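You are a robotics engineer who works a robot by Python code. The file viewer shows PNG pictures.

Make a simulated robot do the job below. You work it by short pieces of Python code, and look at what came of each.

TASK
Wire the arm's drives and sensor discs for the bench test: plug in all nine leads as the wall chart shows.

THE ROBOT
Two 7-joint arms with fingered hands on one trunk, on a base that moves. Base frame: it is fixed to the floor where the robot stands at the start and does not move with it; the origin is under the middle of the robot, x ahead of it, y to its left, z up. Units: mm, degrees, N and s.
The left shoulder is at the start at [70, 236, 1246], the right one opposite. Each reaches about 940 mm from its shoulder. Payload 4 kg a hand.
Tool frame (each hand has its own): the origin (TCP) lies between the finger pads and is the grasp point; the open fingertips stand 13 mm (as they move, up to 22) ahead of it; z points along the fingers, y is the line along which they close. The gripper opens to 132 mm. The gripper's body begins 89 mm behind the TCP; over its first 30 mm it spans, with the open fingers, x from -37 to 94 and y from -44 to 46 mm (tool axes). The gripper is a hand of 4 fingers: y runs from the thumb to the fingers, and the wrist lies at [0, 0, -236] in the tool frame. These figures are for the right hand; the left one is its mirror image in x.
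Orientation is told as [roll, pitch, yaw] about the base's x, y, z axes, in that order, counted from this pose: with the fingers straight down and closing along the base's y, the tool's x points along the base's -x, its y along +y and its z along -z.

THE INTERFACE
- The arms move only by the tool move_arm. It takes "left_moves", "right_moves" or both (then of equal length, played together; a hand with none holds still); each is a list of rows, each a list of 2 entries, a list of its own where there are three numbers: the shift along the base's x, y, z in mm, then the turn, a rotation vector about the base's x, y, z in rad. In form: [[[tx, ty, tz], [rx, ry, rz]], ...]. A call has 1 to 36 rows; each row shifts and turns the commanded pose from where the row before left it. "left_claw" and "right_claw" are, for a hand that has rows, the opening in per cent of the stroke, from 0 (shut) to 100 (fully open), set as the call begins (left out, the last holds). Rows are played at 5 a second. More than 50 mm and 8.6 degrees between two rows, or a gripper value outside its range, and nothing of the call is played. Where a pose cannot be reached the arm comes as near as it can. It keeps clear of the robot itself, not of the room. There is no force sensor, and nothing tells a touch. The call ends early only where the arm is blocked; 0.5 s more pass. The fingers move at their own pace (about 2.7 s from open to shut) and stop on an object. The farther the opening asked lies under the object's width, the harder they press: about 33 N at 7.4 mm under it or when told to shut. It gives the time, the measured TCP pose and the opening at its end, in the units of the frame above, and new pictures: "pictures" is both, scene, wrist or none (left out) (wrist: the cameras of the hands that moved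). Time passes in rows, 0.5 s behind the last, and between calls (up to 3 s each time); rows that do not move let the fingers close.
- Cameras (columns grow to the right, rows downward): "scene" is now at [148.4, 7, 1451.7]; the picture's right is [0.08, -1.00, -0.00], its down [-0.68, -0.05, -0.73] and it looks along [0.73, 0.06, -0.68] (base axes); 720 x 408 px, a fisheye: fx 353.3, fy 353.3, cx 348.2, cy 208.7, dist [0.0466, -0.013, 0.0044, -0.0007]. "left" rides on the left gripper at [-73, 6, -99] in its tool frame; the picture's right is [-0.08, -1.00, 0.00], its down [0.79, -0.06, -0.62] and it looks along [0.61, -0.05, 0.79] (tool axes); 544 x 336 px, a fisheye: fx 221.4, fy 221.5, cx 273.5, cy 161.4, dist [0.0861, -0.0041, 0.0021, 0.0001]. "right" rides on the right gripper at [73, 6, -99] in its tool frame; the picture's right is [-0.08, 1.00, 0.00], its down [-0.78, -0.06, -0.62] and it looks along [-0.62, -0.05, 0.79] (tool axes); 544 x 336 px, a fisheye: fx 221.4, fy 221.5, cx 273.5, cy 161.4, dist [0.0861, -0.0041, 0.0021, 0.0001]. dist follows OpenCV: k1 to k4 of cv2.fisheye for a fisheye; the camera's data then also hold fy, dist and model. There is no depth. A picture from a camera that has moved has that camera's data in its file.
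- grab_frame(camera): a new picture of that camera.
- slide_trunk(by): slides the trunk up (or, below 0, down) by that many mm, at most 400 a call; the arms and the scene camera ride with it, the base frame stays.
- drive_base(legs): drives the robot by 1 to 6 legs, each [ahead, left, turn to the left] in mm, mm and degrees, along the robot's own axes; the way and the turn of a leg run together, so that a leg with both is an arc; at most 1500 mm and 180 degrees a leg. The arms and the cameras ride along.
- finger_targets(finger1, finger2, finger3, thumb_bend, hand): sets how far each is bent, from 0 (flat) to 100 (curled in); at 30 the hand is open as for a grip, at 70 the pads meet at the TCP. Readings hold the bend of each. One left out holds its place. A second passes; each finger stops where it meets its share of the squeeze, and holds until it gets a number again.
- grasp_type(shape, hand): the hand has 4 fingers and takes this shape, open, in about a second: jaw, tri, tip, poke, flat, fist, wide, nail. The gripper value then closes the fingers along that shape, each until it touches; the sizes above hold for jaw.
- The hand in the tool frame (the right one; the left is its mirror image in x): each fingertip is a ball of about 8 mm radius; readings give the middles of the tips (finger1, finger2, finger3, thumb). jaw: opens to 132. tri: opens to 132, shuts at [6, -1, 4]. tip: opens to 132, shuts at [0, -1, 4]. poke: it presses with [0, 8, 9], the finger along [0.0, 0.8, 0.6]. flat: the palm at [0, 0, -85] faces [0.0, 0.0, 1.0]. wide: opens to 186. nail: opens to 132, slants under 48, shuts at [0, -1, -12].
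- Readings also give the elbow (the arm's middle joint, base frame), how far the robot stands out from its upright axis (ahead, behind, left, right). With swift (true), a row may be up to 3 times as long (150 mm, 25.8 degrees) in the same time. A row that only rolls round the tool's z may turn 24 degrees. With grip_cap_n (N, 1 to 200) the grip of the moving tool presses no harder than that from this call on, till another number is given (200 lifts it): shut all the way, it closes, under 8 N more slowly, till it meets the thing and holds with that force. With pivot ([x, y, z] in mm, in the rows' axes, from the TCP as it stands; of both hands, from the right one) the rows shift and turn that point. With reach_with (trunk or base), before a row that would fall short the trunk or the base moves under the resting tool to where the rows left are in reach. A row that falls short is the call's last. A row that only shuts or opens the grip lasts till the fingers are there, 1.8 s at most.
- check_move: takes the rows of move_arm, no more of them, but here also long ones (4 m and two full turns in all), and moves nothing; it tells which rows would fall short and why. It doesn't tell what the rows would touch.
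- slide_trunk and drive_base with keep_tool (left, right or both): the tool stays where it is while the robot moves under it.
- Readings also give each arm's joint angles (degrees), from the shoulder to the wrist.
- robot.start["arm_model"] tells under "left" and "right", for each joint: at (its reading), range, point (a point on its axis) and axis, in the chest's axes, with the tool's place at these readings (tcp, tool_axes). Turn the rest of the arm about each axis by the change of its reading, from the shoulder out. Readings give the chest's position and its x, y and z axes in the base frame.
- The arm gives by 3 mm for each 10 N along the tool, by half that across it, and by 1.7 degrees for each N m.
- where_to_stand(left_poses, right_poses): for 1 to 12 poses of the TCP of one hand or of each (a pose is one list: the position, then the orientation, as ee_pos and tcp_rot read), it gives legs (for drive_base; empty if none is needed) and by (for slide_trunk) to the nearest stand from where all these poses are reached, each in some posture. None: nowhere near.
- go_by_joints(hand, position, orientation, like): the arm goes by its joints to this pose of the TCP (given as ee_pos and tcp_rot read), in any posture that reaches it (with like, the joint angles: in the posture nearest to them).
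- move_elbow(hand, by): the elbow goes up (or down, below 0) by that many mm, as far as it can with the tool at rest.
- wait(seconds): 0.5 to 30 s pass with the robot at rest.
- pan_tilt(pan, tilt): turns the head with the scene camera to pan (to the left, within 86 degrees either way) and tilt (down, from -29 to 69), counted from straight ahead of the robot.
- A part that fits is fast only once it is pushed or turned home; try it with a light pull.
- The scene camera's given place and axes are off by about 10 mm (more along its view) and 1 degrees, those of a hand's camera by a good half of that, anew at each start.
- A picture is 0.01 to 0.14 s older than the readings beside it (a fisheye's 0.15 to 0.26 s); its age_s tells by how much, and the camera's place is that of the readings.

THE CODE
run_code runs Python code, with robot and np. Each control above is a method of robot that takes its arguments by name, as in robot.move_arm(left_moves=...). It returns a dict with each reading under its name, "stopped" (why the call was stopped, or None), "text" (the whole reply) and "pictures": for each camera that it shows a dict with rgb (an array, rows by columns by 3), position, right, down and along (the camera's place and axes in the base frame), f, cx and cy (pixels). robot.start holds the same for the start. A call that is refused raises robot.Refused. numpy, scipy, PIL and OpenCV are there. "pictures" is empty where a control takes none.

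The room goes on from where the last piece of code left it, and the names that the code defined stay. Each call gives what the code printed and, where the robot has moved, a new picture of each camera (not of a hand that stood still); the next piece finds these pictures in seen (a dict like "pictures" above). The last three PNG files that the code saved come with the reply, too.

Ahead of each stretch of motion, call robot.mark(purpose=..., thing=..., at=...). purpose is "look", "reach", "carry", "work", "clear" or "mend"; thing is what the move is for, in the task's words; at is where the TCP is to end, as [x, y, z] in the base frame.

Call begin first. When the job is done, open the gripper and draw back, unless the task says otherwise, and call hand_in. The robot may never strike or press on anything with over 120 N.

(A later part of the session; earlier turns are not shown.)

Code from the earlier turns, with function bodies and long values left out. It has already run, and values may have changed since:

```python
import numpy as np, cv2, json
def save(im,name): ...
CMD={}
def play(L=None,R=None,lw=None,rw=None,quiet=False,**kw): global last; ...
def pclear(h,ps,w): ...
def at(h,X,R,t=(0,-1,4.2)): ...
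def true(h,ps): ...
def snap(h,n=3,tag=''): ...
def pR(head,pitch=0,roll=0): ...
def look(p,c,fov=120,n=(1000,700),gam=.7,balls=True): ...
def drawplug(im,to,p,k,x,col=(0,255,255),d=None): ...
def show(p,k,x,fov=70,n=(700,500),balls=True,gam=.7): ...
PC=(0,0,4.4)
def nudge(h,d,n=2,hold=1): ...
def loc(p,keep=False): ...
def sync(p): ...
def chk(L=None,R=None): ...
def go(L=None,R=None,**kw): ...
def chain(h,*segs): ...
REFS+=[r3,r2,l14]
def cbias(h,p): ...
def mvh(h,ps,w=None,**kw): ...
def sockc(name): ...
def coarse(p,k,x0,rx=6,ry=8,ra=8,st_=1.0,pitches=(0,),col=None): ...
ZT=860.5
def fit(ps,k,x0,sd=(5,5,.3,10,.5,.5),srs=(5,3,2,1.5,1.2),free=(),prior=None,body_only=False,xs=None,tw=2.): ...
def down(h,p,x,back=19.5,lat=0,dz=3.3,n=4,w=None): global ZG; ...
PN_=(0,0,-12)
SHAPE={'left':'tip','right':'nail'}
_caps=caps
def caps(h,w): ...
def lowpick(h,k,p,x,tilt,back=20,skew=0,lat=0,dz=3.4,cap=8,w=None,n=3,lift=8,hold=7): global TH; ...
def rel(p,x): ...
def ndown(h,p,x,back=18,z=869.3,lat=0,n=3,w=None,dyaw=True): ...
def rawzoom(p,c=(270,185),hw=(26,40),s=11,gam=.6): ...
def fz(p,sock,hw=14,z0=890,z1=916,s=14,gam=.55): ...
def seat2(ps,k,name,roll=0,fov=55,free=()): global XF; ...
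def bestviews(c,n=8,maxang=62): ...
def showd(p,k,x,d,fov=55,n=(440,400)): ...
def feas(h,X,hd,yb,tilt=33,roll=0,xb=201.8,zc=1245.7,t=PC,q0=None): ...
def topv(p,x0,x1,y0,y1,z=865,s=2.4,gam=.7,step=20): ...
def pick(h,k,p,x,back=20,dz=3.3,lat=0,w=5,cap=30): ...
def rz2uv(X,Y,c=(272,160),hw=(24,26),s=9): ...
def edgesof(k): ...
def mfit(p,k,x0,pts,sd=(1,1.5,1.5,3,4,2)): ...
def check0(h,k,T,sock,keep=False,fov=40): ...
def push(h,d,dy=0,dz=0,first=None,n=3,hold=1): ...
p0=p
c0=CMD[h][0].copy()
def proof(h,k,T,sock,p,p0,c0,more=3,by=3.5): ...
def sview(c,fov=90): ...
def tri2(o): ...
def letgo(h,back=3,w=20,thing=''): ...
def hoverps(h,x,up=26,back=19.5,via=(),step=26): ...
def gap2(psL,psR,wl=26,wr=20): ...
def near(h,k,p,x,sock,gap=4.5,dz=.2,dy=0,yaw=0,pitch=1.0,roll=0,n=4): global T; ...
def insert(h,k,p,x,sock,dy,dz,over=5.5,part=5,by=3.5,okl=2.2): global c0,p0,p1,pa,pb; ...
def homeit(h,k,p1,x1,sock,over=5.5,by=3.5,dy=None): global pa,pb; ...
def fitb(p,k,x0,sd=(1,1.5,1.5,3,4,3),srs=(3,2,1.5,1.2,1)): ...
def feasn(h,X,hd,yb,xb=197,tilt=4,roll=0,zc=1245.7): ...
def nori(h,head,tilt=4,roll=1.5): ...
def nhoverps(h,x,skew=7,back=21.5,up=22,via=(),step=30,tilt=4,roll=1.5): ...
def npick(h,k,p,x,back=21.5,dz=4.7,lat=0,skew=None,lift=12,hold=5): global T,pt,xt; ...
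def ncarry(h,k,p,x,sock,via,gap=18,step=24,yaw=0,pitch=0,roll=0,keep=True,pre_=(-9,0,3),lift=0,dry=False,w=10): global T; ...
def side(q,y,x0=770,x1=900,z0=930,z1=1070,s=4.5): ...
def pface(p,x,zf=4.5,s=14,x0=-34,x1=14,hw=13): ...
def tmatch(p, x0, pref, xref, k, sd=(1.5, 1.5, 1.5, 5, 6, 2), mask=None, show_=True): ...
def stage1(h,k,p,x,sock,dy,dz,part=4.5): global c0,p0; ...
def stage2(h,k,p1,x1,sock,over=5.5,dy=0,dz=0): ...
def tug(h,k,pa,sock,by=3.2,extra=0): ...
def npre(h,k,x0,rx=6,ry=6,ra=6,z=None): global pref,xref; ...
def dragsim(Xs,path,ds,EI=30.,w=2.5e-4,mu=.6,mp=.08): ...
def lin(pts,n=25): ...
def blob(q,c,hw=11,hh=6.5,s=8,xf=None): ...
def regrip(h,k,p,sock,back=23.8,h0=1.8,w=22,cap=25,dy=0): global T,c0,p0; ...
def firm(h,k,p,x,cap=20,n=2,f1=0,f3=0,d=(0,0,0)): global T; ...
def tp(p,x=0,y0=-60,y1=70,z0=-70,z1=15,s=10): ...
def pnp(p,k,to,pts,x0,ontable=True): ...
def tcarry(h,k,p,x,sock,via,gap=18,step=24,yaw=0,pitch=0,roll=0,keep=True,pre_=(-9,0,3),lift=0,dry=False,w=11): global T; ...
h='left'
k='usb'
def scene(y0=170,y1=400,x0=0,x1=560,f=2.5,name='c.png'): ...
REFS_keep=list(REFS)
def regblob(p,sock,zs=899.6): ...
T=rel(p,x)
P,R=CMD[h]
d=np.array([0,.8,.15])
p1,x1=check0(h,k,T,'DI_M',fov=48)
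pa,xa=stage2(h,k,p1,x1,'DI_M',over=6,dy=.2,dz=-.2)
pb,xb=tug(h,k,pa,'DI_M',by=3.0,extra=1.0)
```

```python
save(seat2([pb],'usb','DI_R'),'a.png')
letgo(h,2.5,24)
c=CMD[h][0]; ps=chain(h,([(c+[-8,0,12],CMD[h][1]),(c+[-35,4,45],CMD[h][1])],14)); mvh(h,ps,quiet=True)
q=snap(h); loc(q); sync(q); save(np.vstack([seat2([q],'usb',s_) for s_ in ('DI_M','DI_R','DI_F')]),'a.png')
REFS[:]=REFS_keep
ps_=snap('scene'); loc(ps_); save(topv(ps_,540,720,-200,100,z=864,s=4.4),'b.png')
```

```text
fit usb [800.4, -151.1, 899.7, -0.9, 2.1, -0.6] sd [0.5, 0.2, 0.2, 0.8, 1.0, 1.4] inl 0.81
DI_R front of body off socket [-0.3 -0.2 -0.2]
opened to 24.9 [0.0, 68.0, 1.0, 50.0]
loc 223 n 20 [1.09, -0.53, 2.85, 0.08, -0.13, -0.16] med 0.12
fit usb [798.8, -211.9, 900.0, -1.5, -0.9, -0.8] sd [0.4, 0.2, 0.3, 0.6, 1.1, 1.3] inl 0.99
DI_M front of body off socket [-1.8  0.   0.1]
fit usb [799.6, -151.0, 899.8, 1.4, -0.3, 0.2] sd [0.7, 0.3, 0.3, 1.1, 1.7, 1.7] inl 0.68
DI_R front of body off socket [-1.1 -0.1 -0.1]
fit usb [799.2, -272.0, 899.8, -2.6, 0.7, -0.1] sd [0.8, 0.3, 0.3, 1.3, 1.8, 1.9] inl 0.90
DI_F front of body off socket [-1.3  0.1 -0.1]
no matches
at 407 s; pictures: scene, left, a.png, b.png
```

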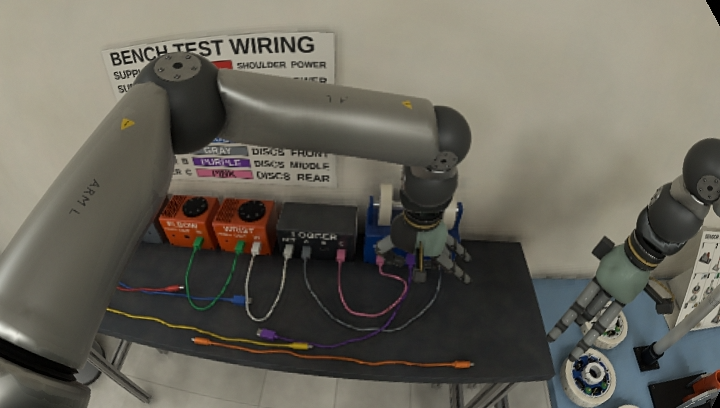

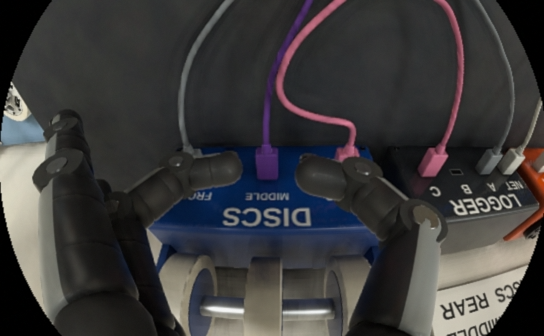

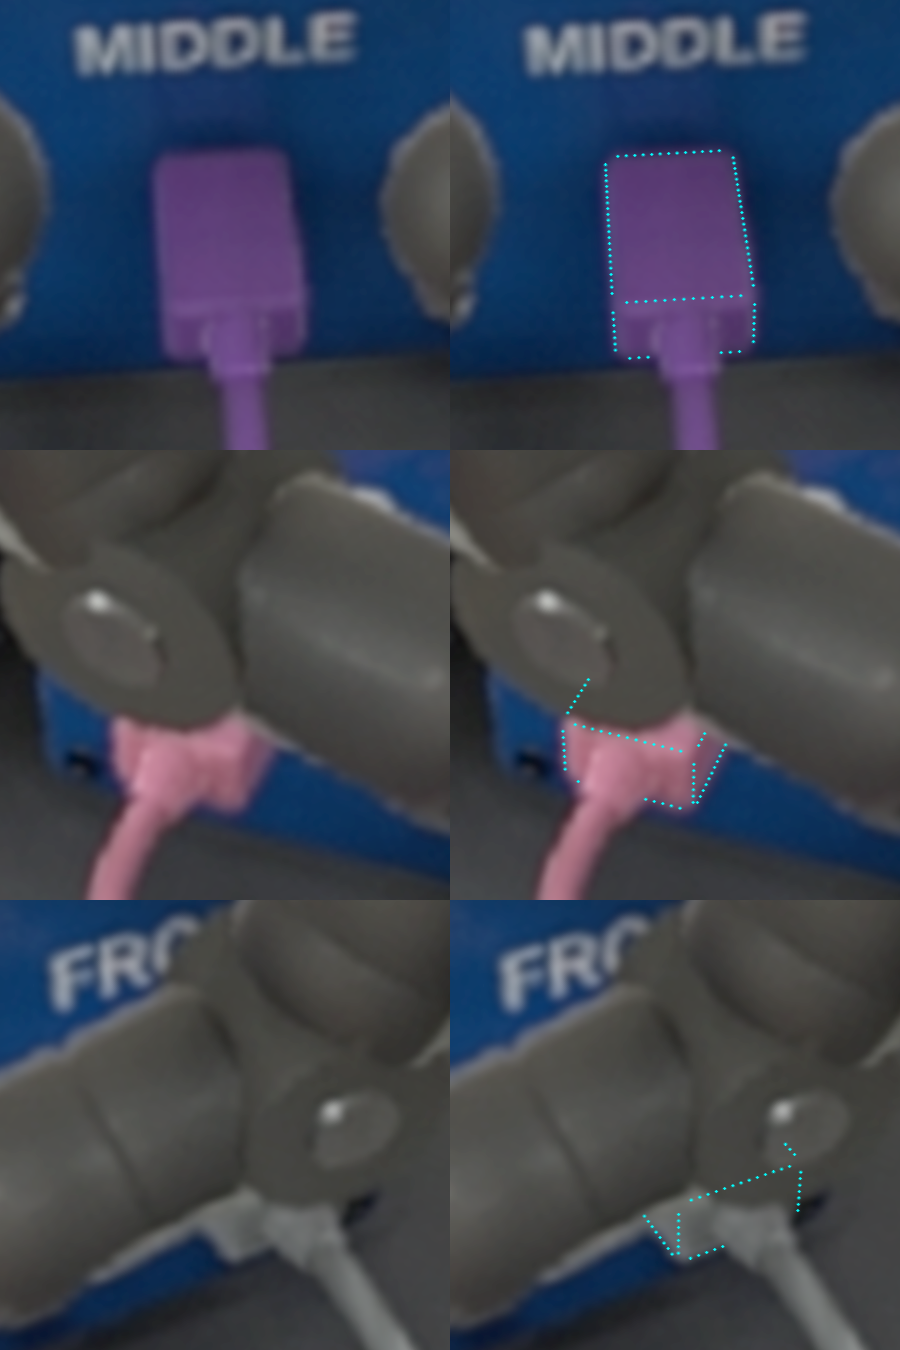

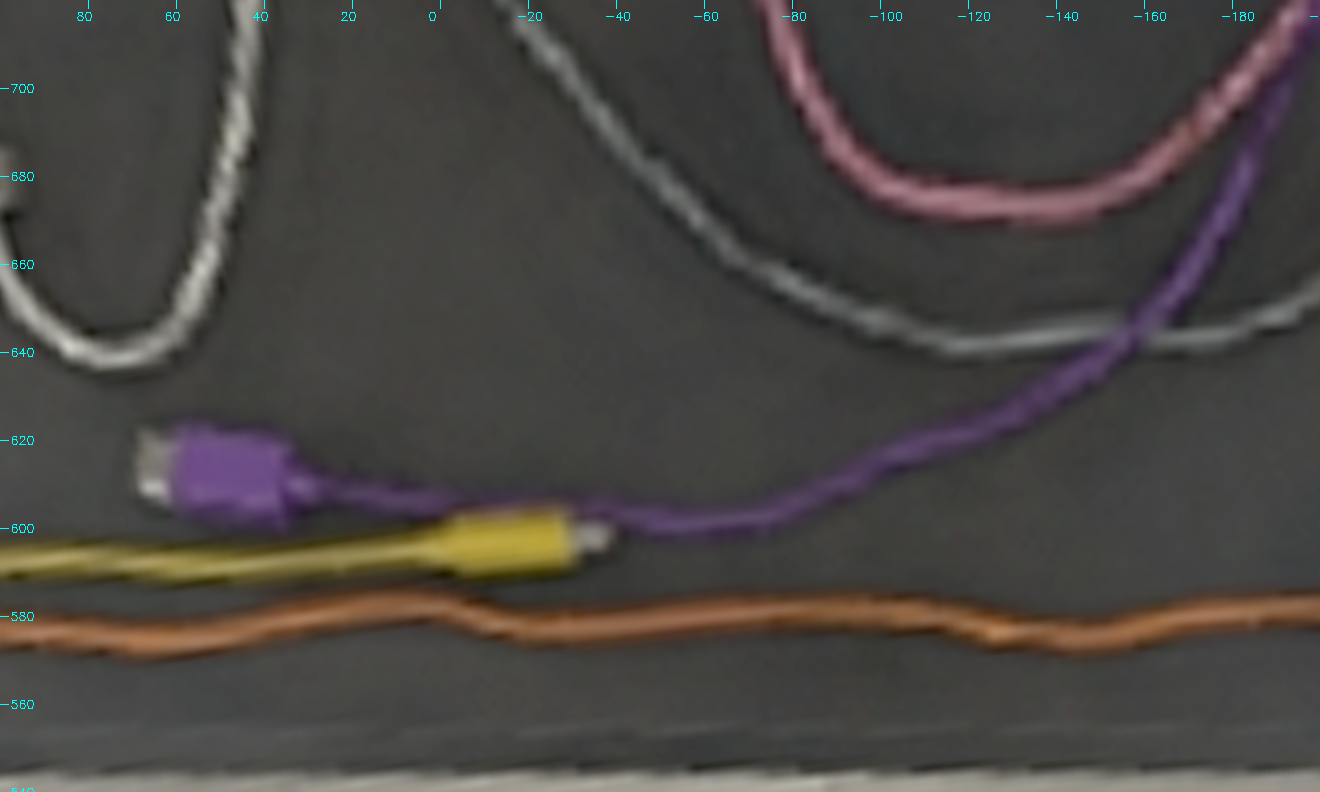

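```python
def caps(h,w):
    if SHAPE[h]=='tip': return _caps(h,w)
    o=_caps(h,w); a=-w/2-10; b=w/2+8
    for k,v in(('thumb',[(0,a,-12.8,9.7),(0,a-19.5,-16.3,9.7),(0,-54-.3*(w-11),-42,11.5),(0,-36,-88,12)]),('finger',[(0,b,-11,8),(0,b+22,-16.2,8),(0,50+.3*(w-11),-42,9.5),(0,36,-88,10)])):
        o[k]=np.concatenate([np.linspace(a_,b_,6) for a_,b_ in zip(v,v[1:])])
    return o
xL=np.r_[613,61,865.1,81,0,0]; u=pR(xL[3])@[1,0,0]; TH_=np.array([0,-22.7,-12.7])
def lpress(xL,up,tilt=22,ahead=11.8,dh=0,roll=3):
    u=pR(xL[3])@[1,0,0]; C=xL[:3]+u*ahead; C[2]=ZT+14+up; return at('left',C,nori('left',xL[3]-180+dh,tilt,roll),TH_)
def rgrip(xL,up,tilt=18,skew=8,back=21,roll=1.5):
    u=pR(xL[3])@[1,0,0]; G=xL[:3]-u*(back-1.8); G[2]=ZT+11.8+up; return at('right',G,nori('right',xL[3]+skew,tilt,roll),PC)
for tl,dh in((22,0),(22,-5),(28,-3)):
    print(tl,dh,[gap2(true('left',[lpress(xL,a,tl,dh=dh)]),true('right',[rgrip(xL,b)]),25,21)[0] for a,b in((0,0),(0,12),(0,25),(16,25),(16,0),(40,0))])
print(feasn('right',(610,41,872),89,-130,tilt=18),feasn('left',(592,75,872),-102,-130,tilt=22))
```

```text
22 0 [np.float64(-1.0), np.float64(-2.0), np.float64(3.0), np.float64(-2.0), np.float64(6.0), np.float64(20.0)]
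22 -5 [np.float64(8.0), np.float64(7.0), np.float64(11.0), np.float64(7.0), np.float64(13.0), np.float64(21.0)]
28 -3 [np.float64(6.0), np.float64(6.0), np.float64(10.0), np.float64(6.0), np.float64(12.0), np.float64(23.0)]
([90, -2, -106, 95, -56, -3, 7], 0.0) ([102, 60, -124, 123, -50, 7, -42], 0.0)
at 407 s; pictures: none, as the robot has not moved
```

```python
k='usb'; THING='purple lead, left plug'
LP=dict(tilt=27,dh=-6,roll=3)
psL=chain('left',([at('left',(680,-90,965),nori('left',-45,16,2),PN_),at('left',(610,70,945),nori('left',-95,25,3),PN_)],32),([lpress(xL,22,ahead=16,**LP)],14))
psR=chain('right',([at('right',(630,-250,985),nori('right',62,10,2),PC),at('right',(612,-20,950),nori('right',84,16,2),PC)],36),([rgrip(xL,28,back=26)],16)); psR+=[psR[-1]]
print(len(psL),len(psR),gap2(true('left',psL),true('right',psR),25,21)); pclear('left',true('left',psL),25); pclear('right',true('right',psR),21)
if chk(psL,psR):
    robot.mark(purpose='reach',thing=THING,at=[610,41,872]); play(psL,psR,rw=25)
    pl=snap('left'); loc(pl); sync(pl); cbias('left',pl); pr=snap('right'); loc(pr); sync(pr); cbias('right',pr)
    xl=fit([pl],k,coarse(pl,k,xL,rx=5,ry=5,ra=6),sd=(4,4,.3,6,.3,.5),srs=(1.5,1.2,1)); xr=fit([pr],k,coarse(pr,k,xL,rx=5,ry=5,ra=6),sd=(4,4,.3,6,.3,.5),srs=(1.5,1.2,1))
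    save(np.hstack([show(pl,k,xl,80,(700,600)),show(pr,k,xr,80,(700,600))]),'a.png'); print(pl['tips'],pr['tips'])
```

```text
17 20 [150. 132. 116. 102.  91.  74.  61.  54.  51.  51.  54.  59.  65.  47.  46.  44.  42.  30.  18.  18.]
clear (box,table) {'thumb': (47.7, 26.4), 'finger': (63.5, 28.7), 'rear': (99.0, 23.5), 'front': (54.7, 44.3), 'cam': (141.3, 65.7), 'palm': (41.3, 103.6)}
clear (box,table) {'thumb': (116.4, 30.0), 'finger': (176.6, 32.0), 'rear': (209.9, 43.0), 'front': (190.4, 57.2), 'cam': (164.9, 101.9), 'palm': (138.1, 126.7)}
t 411.9 stopped None base [196.7, -129.6, 0.1] chest [203.2, -127.1, 1247.8]
left [592.4, 76.9, 885.2] [3.0, 27.3, 76.7] w 25.3 q [103.9, 62.8, -122.9, 121.1, -52.8, 17.0, -46.7]
right [608.5, 36.0, 905.7] [1.7, -18.3, 88.2] w 26.2 q [100.7, -0.4, -109.4, 101.1, -50.6, 4.0, 14.1]
 err left [-0.3 -0.3 -2. ] [-0.4 -0.2  0.3] None
 err right [0.  2.2 1.6] [ 0.3  0.1 -0.3] None
loc 225 n 6 [0.23, -0.94, 0.32, 0.07, -0.02, -0.1] med 0.11
bias [-2.   1.4 -1.7]
loc 226 n 13 [0.53, 0.55, 0.58, -0.1, 0.08, -0.11] med 0.15
bias [0.3 1.  1.5]
fit usb [612.9, 64.5, 865.2, 81.7, -0.1, 0.0] sd [0.1, 0.5, 0.3, 0.4, 0.3, 0.5] inl 0.67
fit usb [612.1, 56.9, 865.2, 83.1, -0.1, -0.0] sd [0.1, 0.4, 0.3, 0.4, 0.3, 0.5] inl 0.85
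[[-22.7 103.2 -11.9]
 [  0.2  20.2 -11.5]
 [ 23.2 103.2 -11.8]
 [  0.3 -21.7 -13.2]] [[ 23.  101.5 -11.4]
 [ -0.4  20.2   4.7]
 [-22.7 103.1 -12. ]
 [  0.4 -21.9   4.2]]
at 412 s; pictures: scene, right, left, a.png
```

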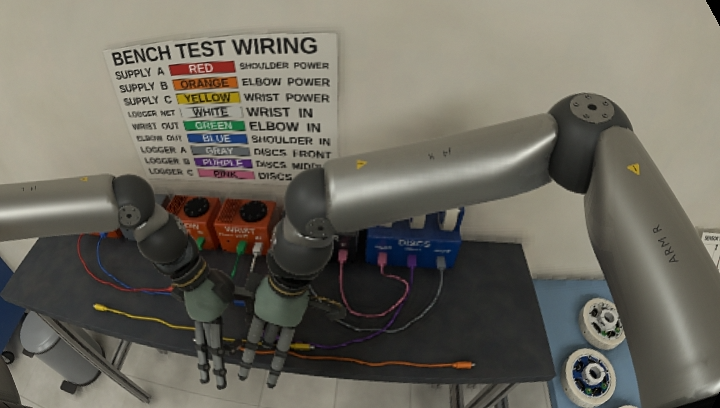

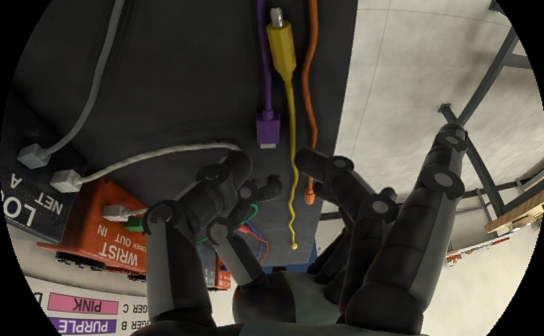

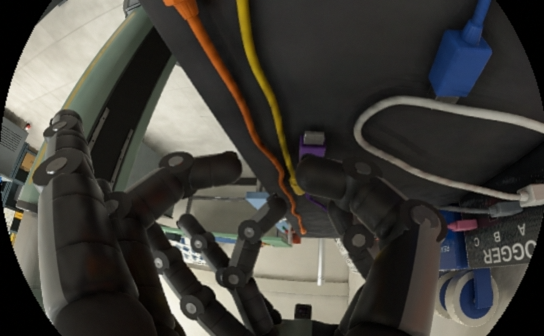

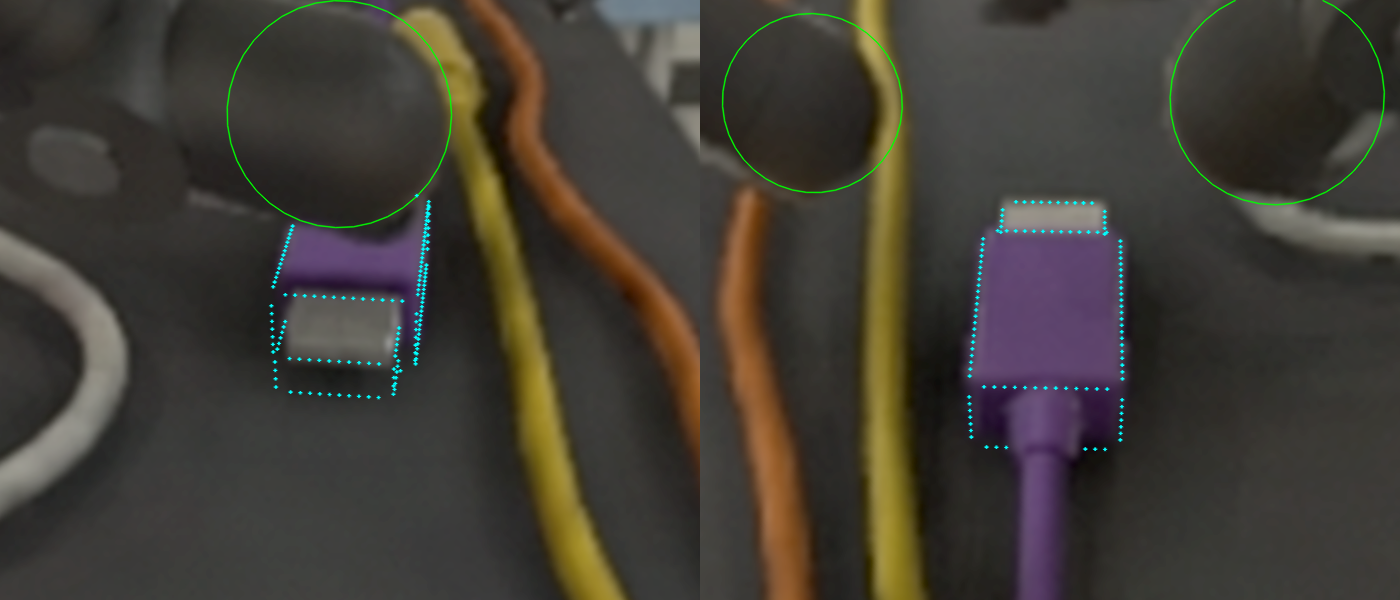

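```python
xl=fit([pl],k,xr+[0,1,0,0,0,0],sd=(4,4,.3,6,.3,.5),srs=(1.5,1.2,1))
save(show(pl,k,xl,60,(900,700)),'a.png'); print(pl['P']+pl['R']@pl['tips'][3], pl['P']-pl['P0'], pr['P']-pr['P0'])
```

```text
fit usb [612.0, 58.4, 865.0, 81.4, -0.1, -0.3] sd [0.1, 0.4, 0.3, 0.5, 0.3, 0.5] inl 0.62
[613.7  78.5 896.3] [-1.7  1.7  0.3] [ 0.3 -1.2 -0.1]
at 412 s; pictures: a.png
```

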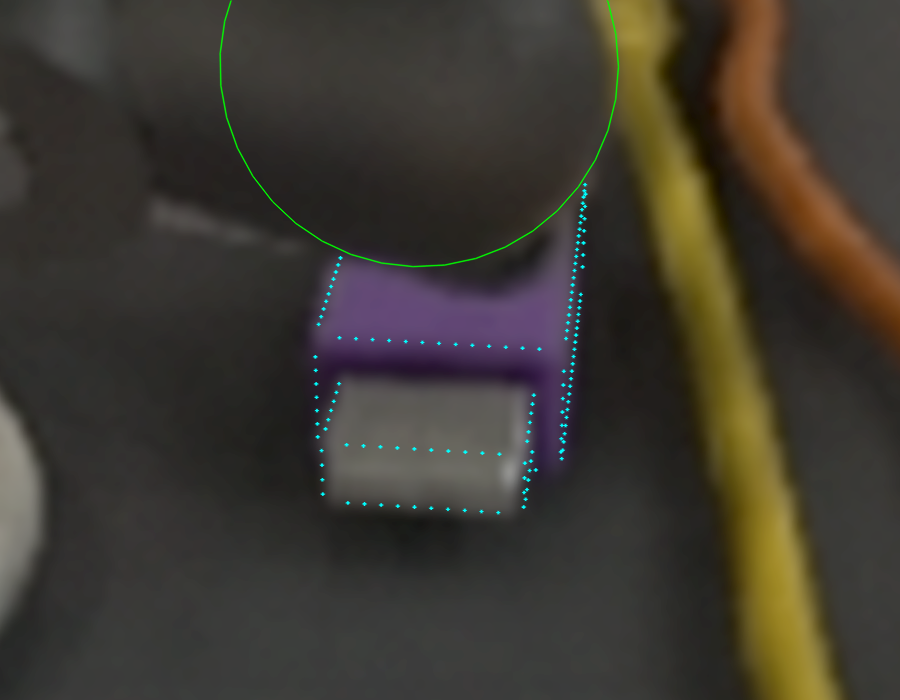

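```python
xl[3]=82.3; xr[3]=82.5; TH_=np.array([0.3,-19,-13.2])
a=[lpress(xl,up,ahead=ah,**LP) for up,ah in((13,14),(6,12.4),(3,12.2),(.3,12.2))]
b=[rgrip(xr,up,back=bk_) for up,bk_ in((24,25),(20,24),(16,23),(13,22))]
print(gap2(true('left',a),true('right',b),25,25))
robot.mark(purpose='work',thing=THING+': tilt it up',at=list(a[-1][0])); go(a+[a[-1]],b+[b[-1]])
pl=snap('left'); loc(pl); sync(pl); pr=snap('right'); loc(pr); sync(pr); cbias('right',pr)
x=fit([pr],k,coarse(pr,k,xr+[0,0,-.3,0,0,0],rx=3,ry=3,ra=4,pitches=(0,-5,-10,-14)),sd=(3,3,.4,6,5,3),srs=(1.5,1.2,1)); rel(pr,x)
save(np.hstack([show(pl,k,x+[0,1.5,0,0,0,0],70,(700,600)),show(pr,k,x,70,(700,600))]),'a.png'); print(pl['P']+pl['R']@pl['tips'][3])
```

```text
[16. 14. 13. 12.]
t 413.1 stopped None base [196.7, -129.6, 0.1] chest [203.4, -127.0, 1247.8]
left [595.1, 68.9, 864.7] [3.2, 27.3, 77.6] w 25.3 q [100.3, 60.9, -123.1, 119.6, -49.9, 14.7, -46.1]
right [608.8, 34.0, 888.6] [1.8, -18.1, 89.9] w 26.2 q [99.0, -1.0, -110.9, 99.7, -49.5, 3.6, 11.3]
 err left [-0.1  0.8 -0.9] [-0.4 -0.1 -0.2] None
 err right [-0.4 -0.5  0.7] [ 0.1  0.2 -0. ] None
loc 227 n 2 [-0.18, -0.5, 0.65, 0.05, -0.08, -0.04] med 0.09
loc 228 n 6 [0.07, 0.58, 0.17, -0.04, 0.02, -0.06] med 0.15
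bias [-0.2  0.3  0.7]
fit usb [612.7, 59.2, 863.6, 82.9, -6.7, -1.4] sd [0.2, 0.6, 0.4, 0.5, 0.5, 1.6] inl 0.60
pinch in plug frame [-25.5   1.   18.1] plug ypr with hand upright [ -8.5 -24.4  -5.7]
[617.2  69.  875.1]
at 413 s; pictures: scene, right, left, a.png
```

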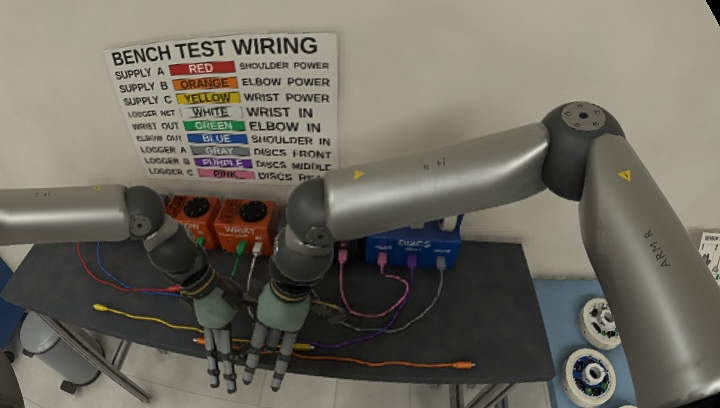

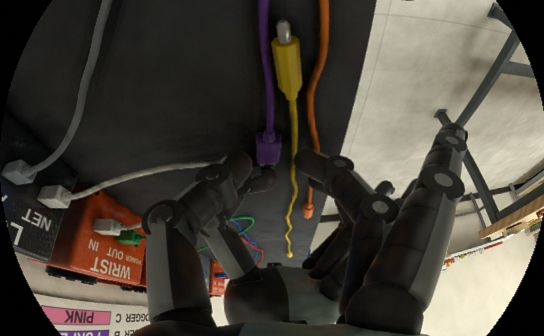

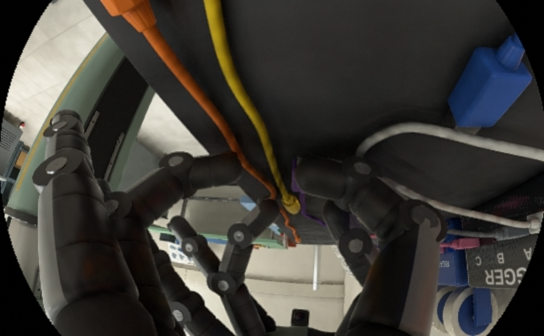

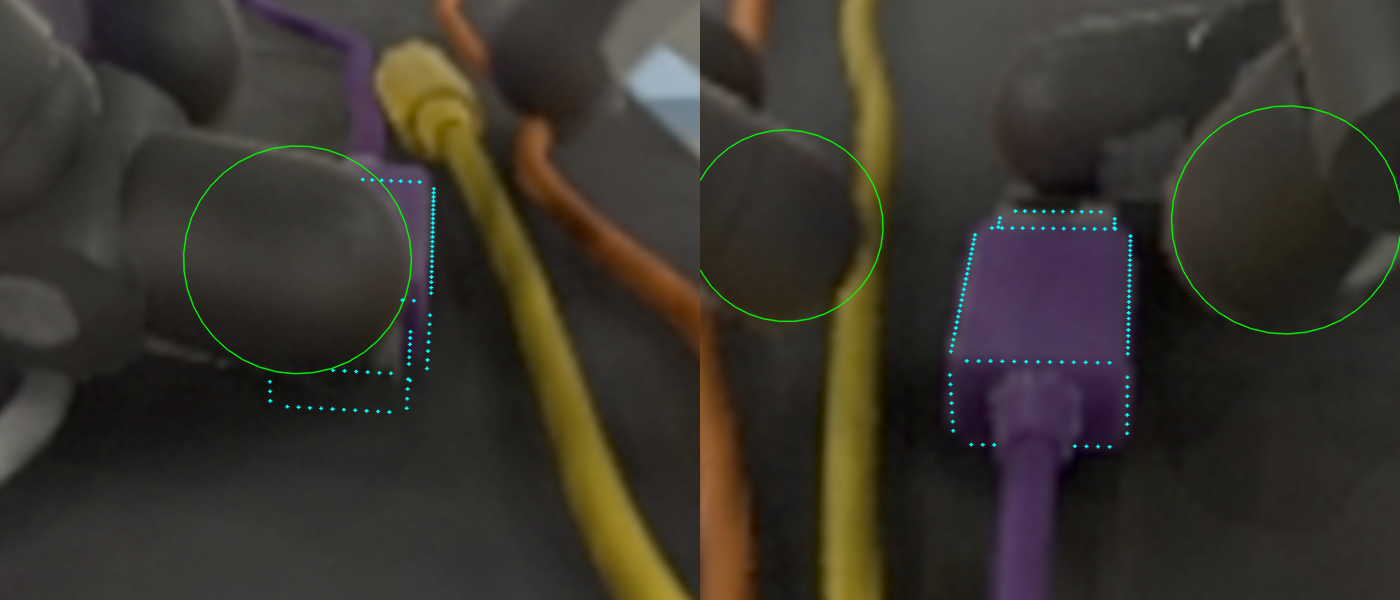

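```python
def zoomg(p,c,fov,n=(1200,1000),gam=.6):
    im,to,bk=look(p,np.array(c,float),fov,n,balls=False,gam=gam)
    for gx in range(0,n[0],100): cv2.line(im,(gx,0),(gx,12),(0,255,255),1); cv2.putText(im,str(gx),(gx,25),0,.4,(0,255,255))
    for gy in range(0,n[1],100): cv2.line(im,(0,gy),(12,gy),(0,255,255),1); cv2.putText(im,str(gy),(14,gy),0,.4,(0,255,255))
    return im,to,bk
im,to,bk=zoomg(pr,[611,52,868],50); save(im,'a.png')
for p_ in (-6,-9,-12,-15):
    x_=fit([pr],k,np.r_[612.2,58,864.8,83,p_,0],sd=(3,3,.2,6,1.5,2),srs=(1.5,1.2,1),body_only=True)
```

```text
fit usb [612.4, 57.5, 864.9, 82.9, -6.6, -0.0] sd [0.2, 0.6, 0.2, 0.7, 1.0, 1.5] inl 0.71
fit usb [612.3, 56.6, 864.8, 83.1, -8.5, -0.1] sd [0.2, 0.7, 0.2, 0.7, 1.1, 1.6] inl 0.79
fit usb [612.4, 57.0, 864.8, 83.5, -11.8, -0.3] sd [0.3, 0.6, 0.2, 0.7, 1.3, 1.6] inl 0.85
fit usb [613.1, 59.8, 864.8, 82.2, -14.5, 0.1] sd [0.4, 0.4, 0.2, 1.0, 1.2, 1.7] inl 0.70
at 413 s; pictures: a.png
```

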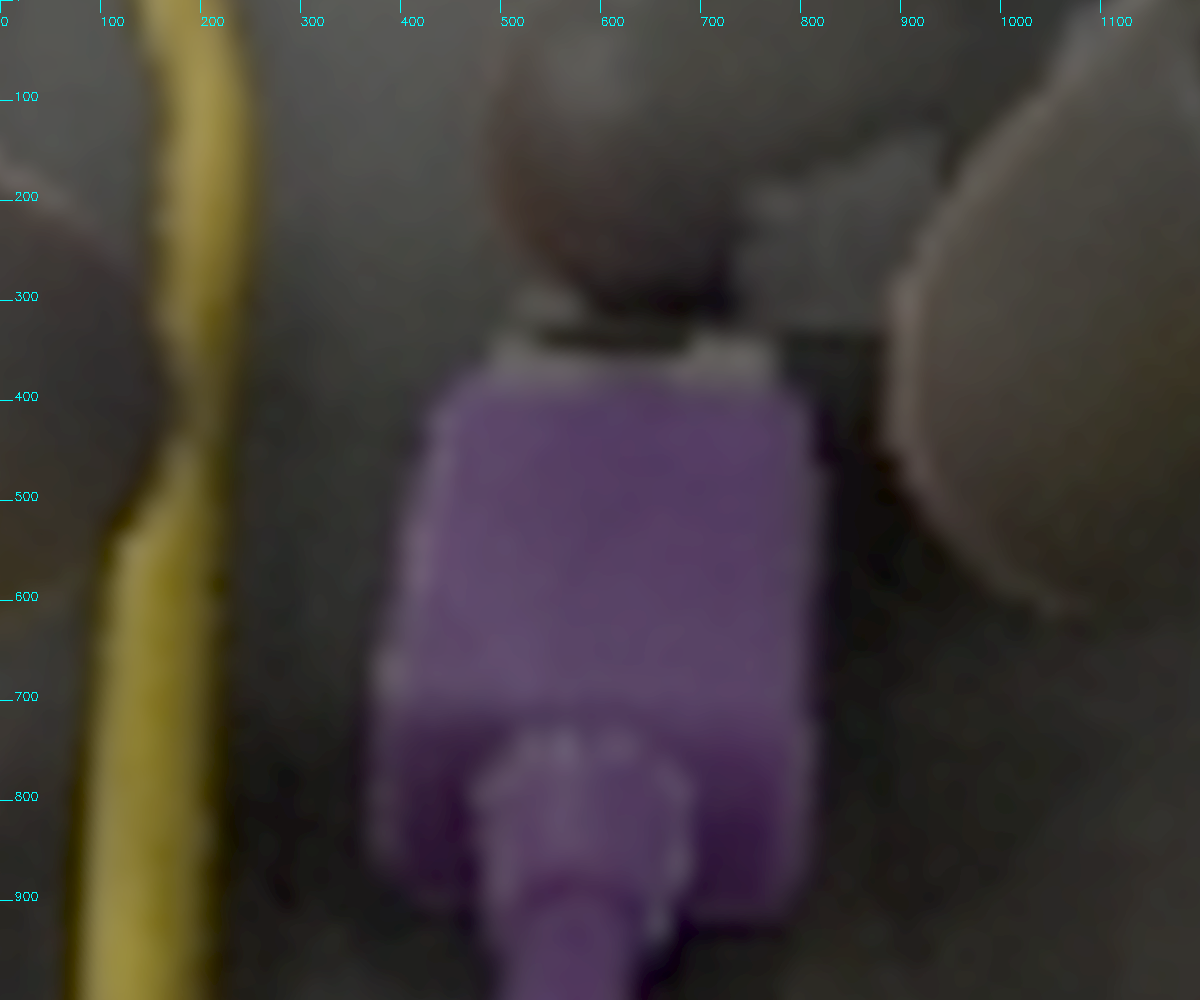

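```python
pts=[((8.7,6.15,2.1),(492,335)),((8.7,-6.15,2.1),(775,340)),((0,7.9,4.5),(435,375)),((0,-7.9,4.5),(812,380)),((-25.8,-7.9,4.5),(815,720)),((-25.8,7.9,4.5),(372,710)),((-25.8,7.9,-4.5),(378,912)),((-25.8,-7.9,-4.5),(805,925))]
x=pnp(pr,k,to,pts,np.r_[612.3,57,864.8,83,-10,0]); b=im.copy(); drawplug(b,to,pr,k,x); save(b,'a.png')
```

```text
[612.3  56.9 865.8  83.4  -5.3  -0.6] [ 0.6 -0.1 -0.8 -0.1  0.6  0.5 -0.4  0.9 -1.3  0.2  0.7  0.2  1.1 -0.3 -0.5 -0.7  1.5]
corner heights [0.9 0.7 3.3 3.1 2.5 2.4]
at 413 s; pictures: a.png
```

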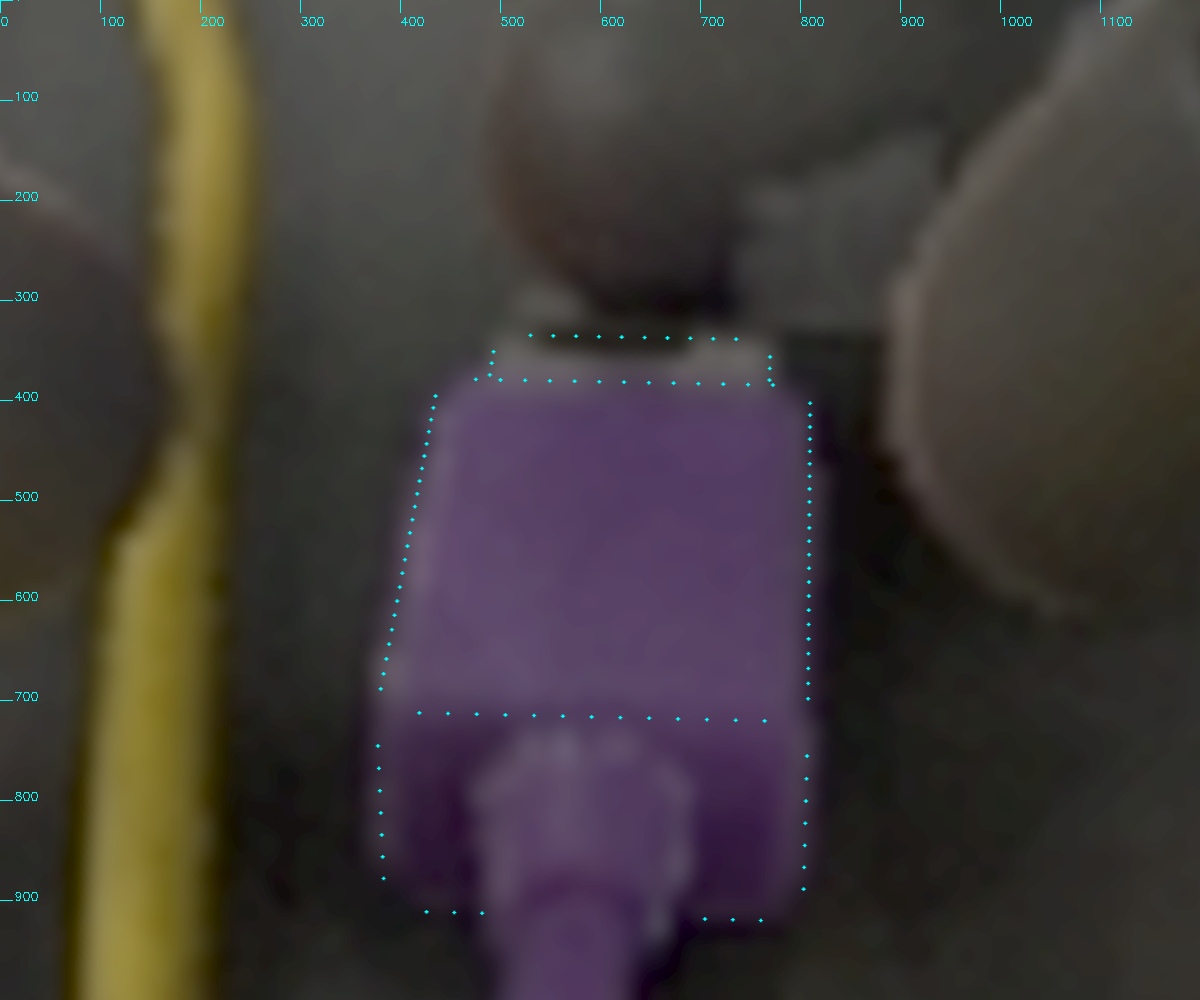

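```python
go(nudge('left',(0.1,.6,-2.5),1,1),[rgrip(xr,10,back=22)]*2)
pl=snap('left'); sync(pl); pr=snap('right'); loc(pr); sync(pr); cbias('right',pr)
im,to,bk=zoomg(pr,[611,52,868],50); save(im,'a.png'); print(pl['P0']+pl['R0']@pl['tips'][3])
```

```text
t 414.1 stopped None base [196.7, -129.6, 0.1] chest [203.2, -127.0, 1247.8]
left [594.5, 69.3, 862.3] [3.1, 27.3, 77.7] w 25.0 q [100.0, 60.7, -123.1, 119.4, -49.7, 14.5, -46.3]
right [610.4, 36.3, 886.8] [1.8, -18.2, 89.9] w 26.2 q [98.8, -1.2, -111.0, 99.3, -49.4, 3.6, 11.1]
 err left [-0.8  0.6 -0.8] [-0.4 -0.2 -0. ] None
 err right [0.6 1.1 1. ] [ 0.2  0.2 -0. ] None
loc 230 n 4 [0.28, 0.99, 0.03, -0.06, 0.02, -0.1] med 0.08
bias [0.6 0.7 0.8]
[617.5  69.7 873.1]
at 414 s; pictures: scene, a.png
```

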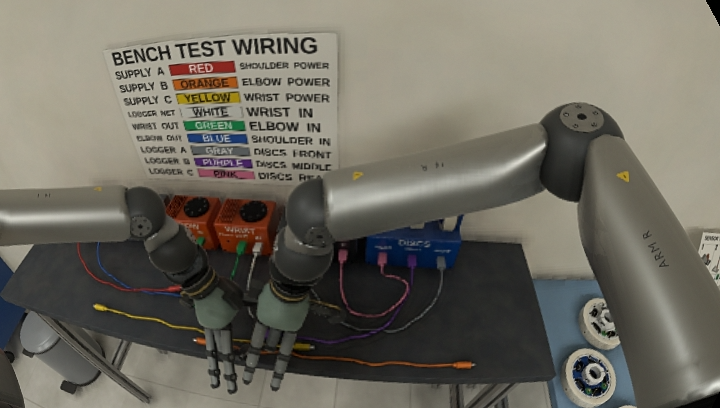

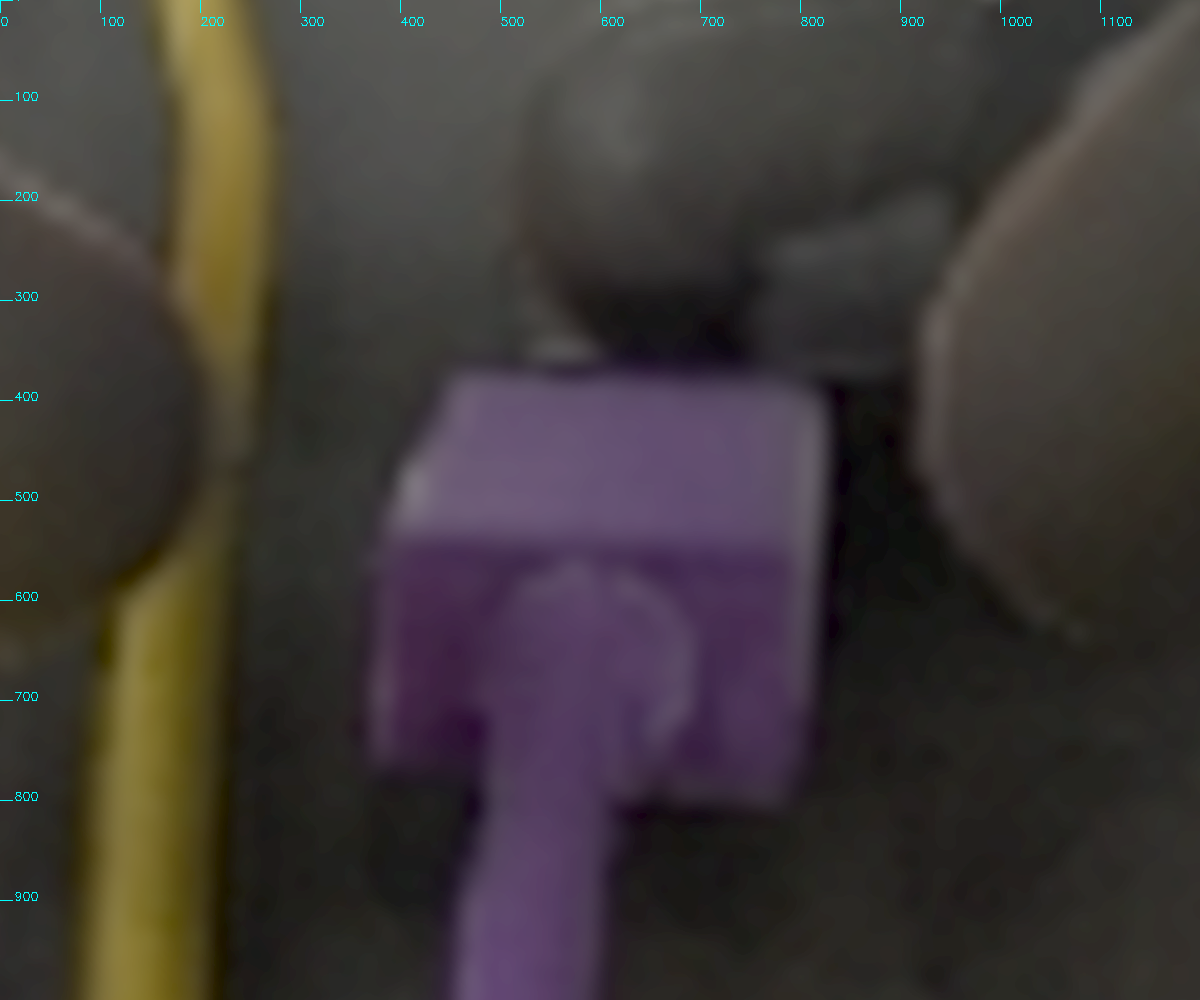

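```python
pts=[((0,7.9,4.5),(445,368)),((0,-7.9,4.5),(832,382)),((-25.8,-7.9,4.5),(825,553)),((-25.8,7.9,4.5),(378,533)),((-25.8,7.9,-4.5),(366,770)),((-25.8,-7.9,-4.5),(805,806))]
x=pnp(pr,k,to,pts,np.r_[612.3,57,864.8,83,-15,0]); x2=fit([pr],k,x,sd=(2,2,.4,4,3,3),srs=(1.5,1.2,1),body_only=True); b=im.copy(); drawplug(b,to,pr,k,x2); save(b,'a.png'); rel(pr,x2); print(pr['P']+pr['R']@PC)
```

```text
[612.6  55.8 866.3  83.2 -19.5   1.4] [ 1.2 -0.1 -1.5  1.3 -0.9  1.2  0.2 -0.1  1.  -0.1 -0.1 -1.4  1.5]
corner heights [ 1.4  1.7 10.  10.4  0.8  1. ]
fit usb [612.8, 55.5, 866.3, 82.4, -20.3, 0.5] sd [0.3, 0.6, 0.3, 0.8, 0.5, 1.3] inl 0.94
pinch in plug frame [-22.9   0.1   8.7] plug ypr with hand upright [-10.5 -38.2  -4.7]
[610.3  37.3 882.3]
at 414 s; pictures: a.png
```

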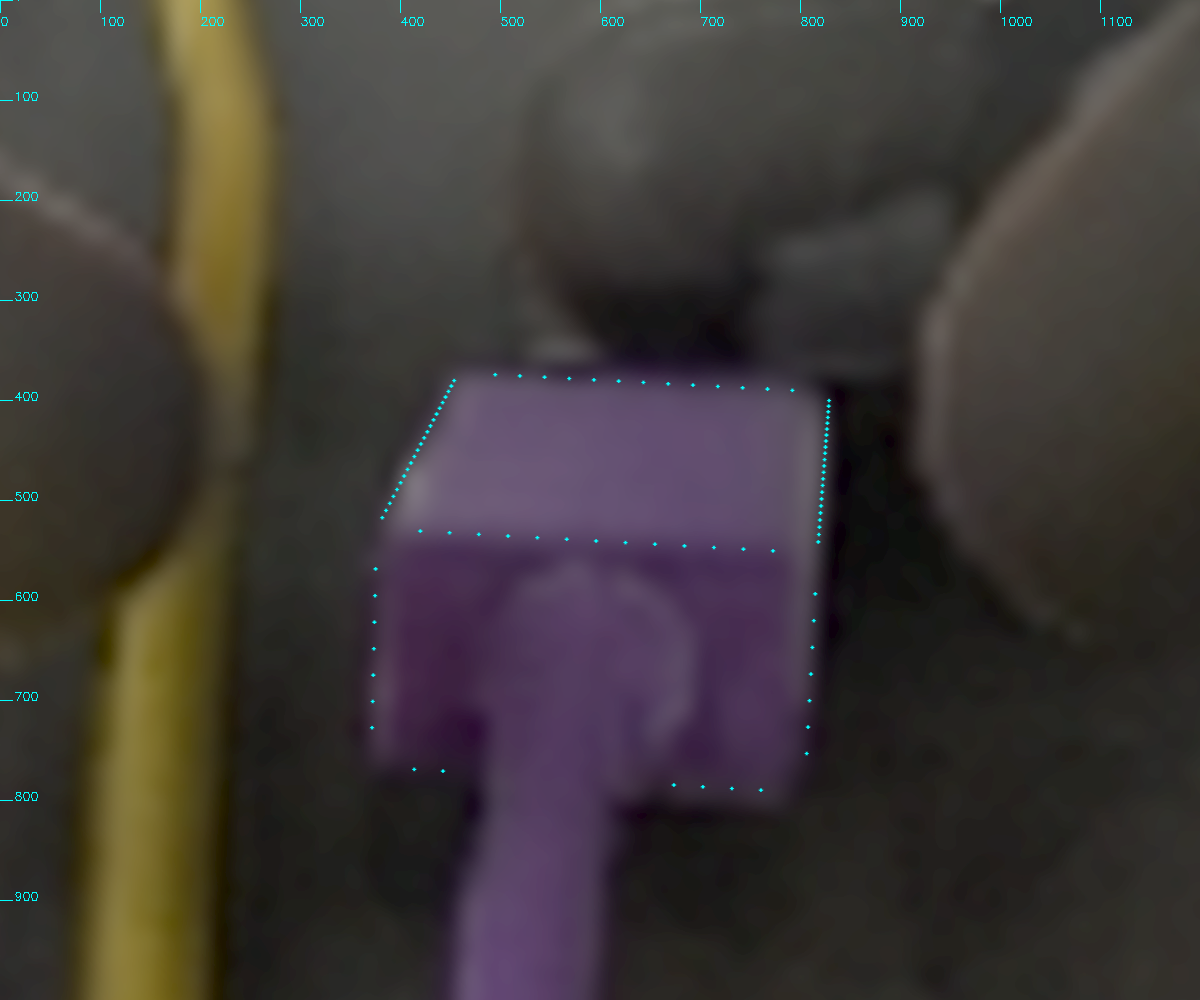

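```python
x=x2+np.r_[.1,.6,-.45,.4,0,0]
G=x[:3]+pR(*x[3:6])@[-21,0,2.2]; Rg=nori('right',87.8,12.5,1.0); print(G)
b=[at('right',G+[0,-.5,4],nori('right',89,15,1.3),PC),at('right',G,Rg,PC)]
g=gap2(true('left',[CMD['left']]),true('right',b),25,25); print(g)
h='right'
if g.min()>2:
    robot.mark(purpose='reach',thing=THING,at=list(G)); mvh(h,b,quiet=True)
    r=mvh(h,[CMD[h]],w=5,grip_cap_n=30,quiet=True); print(r['right_grip_width'],r['right_fingertips'])
    pa=snap(h); loc(pa); sync(pa)
    xb=fit([pa],k,x,sd=(2,2,.6,5,3,3),srs=(3,2,1.5,1.2,1),body_only=True); T=rel(pa,xb)
    save(show(pa,k,xb,60,(1000,800),False),'a.png')
```

```text
[610.6  37.3 875.2]
[10.  6.]
7.8 [[23.0, 96.4, -5.6], [0.2, 7.0, 3.3], [-23.7, 96.2, -6.8], [-0.7, -10.1, 1.6]]
loc 231 n 6 [0.72, 0.03, 1.16, 0.01, 0.15, -0.02] med 0.11
fit usb [613.7, 56.1, 865.8, 84.8, -19.8, 0.3] sd [1.4, 1.0, 0.6, 3.4, 2.8, 2.9] inl 0.63
pinch in plug frame [-21.4   1.8   4.4] plug ypr with hand upright [ -3.8 -32.3  -1.7]
at 417 s; pictures: scene, right, a.png
```

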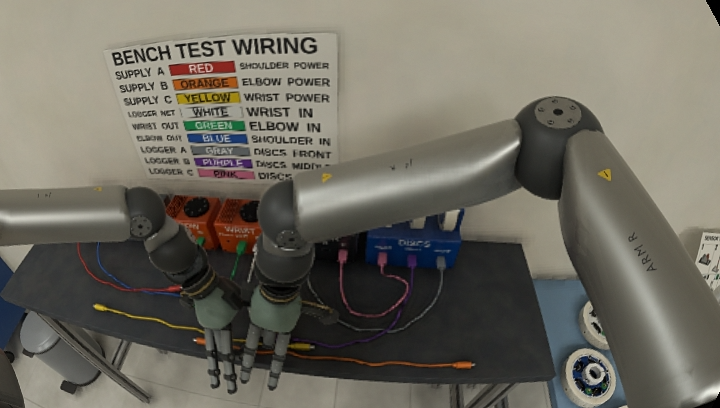

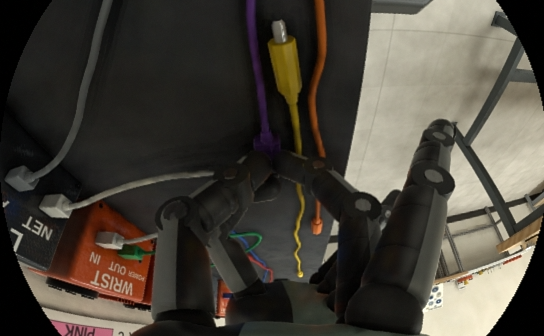

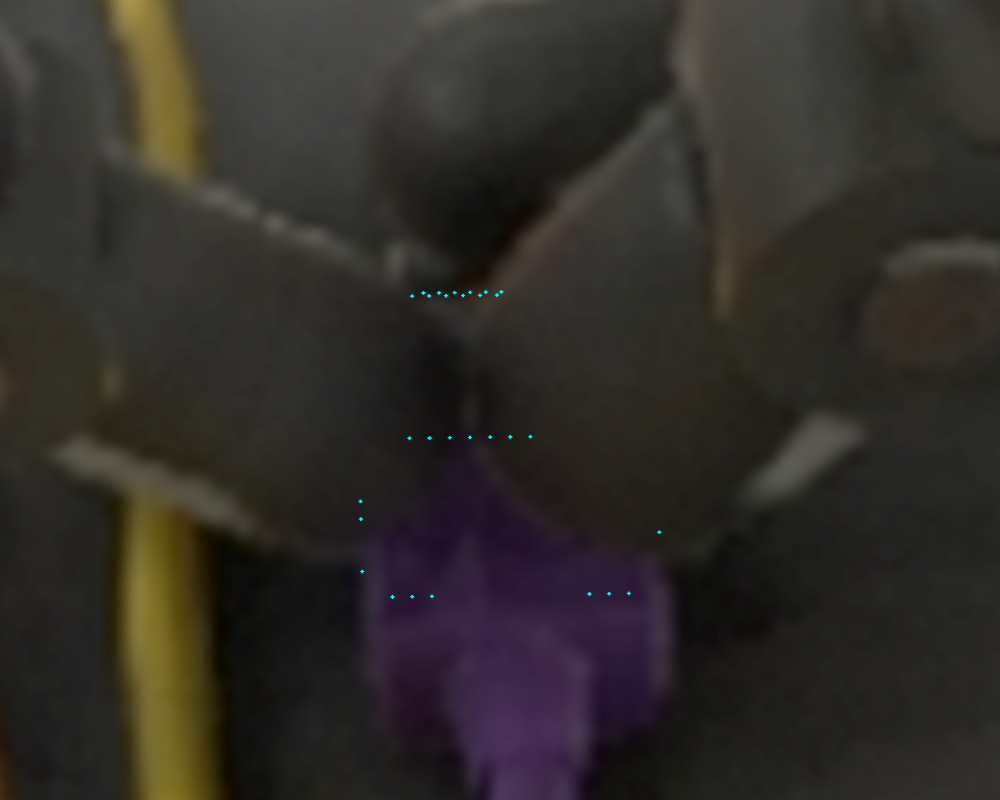

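```python
robot.mark(purpose='mend',thing=THING,at=list(G))
r=mvh(h,[CMD[h]]*2,w=25,quiet=True); print(r['right_grip_width'],r['right_fingertips'],r['left_ee_pos'],r['right_ee_pos'],CMD[h][0])
pr=snap(h); loc(pr); sync(pr); cbias(h,pr)
im,to,bk=zoomg(pr,[611,48,870],55); save(im,'a.png'); print(pr['P']+pr['R']@PC)
```

```text
24.7 [[23.9, 102.5, -12.2], [0.0, 21.4, 4.8], [-23.4, 101.6, -11.7], [0.2, -22.8, 4.1]] [594.3, 69.6, 862.3] [610.8, 36.6, 880.5] [610.   35.7 878.7]
loc 232 n 4 [-0.02, 0.78, -0.43, -0.06, -0.04, -0.07] med 0.09
bias [0.4 1.2 1.5]
[610.3  37.9 875.9]
at 418 s; pictures: scene, right, a.png
```

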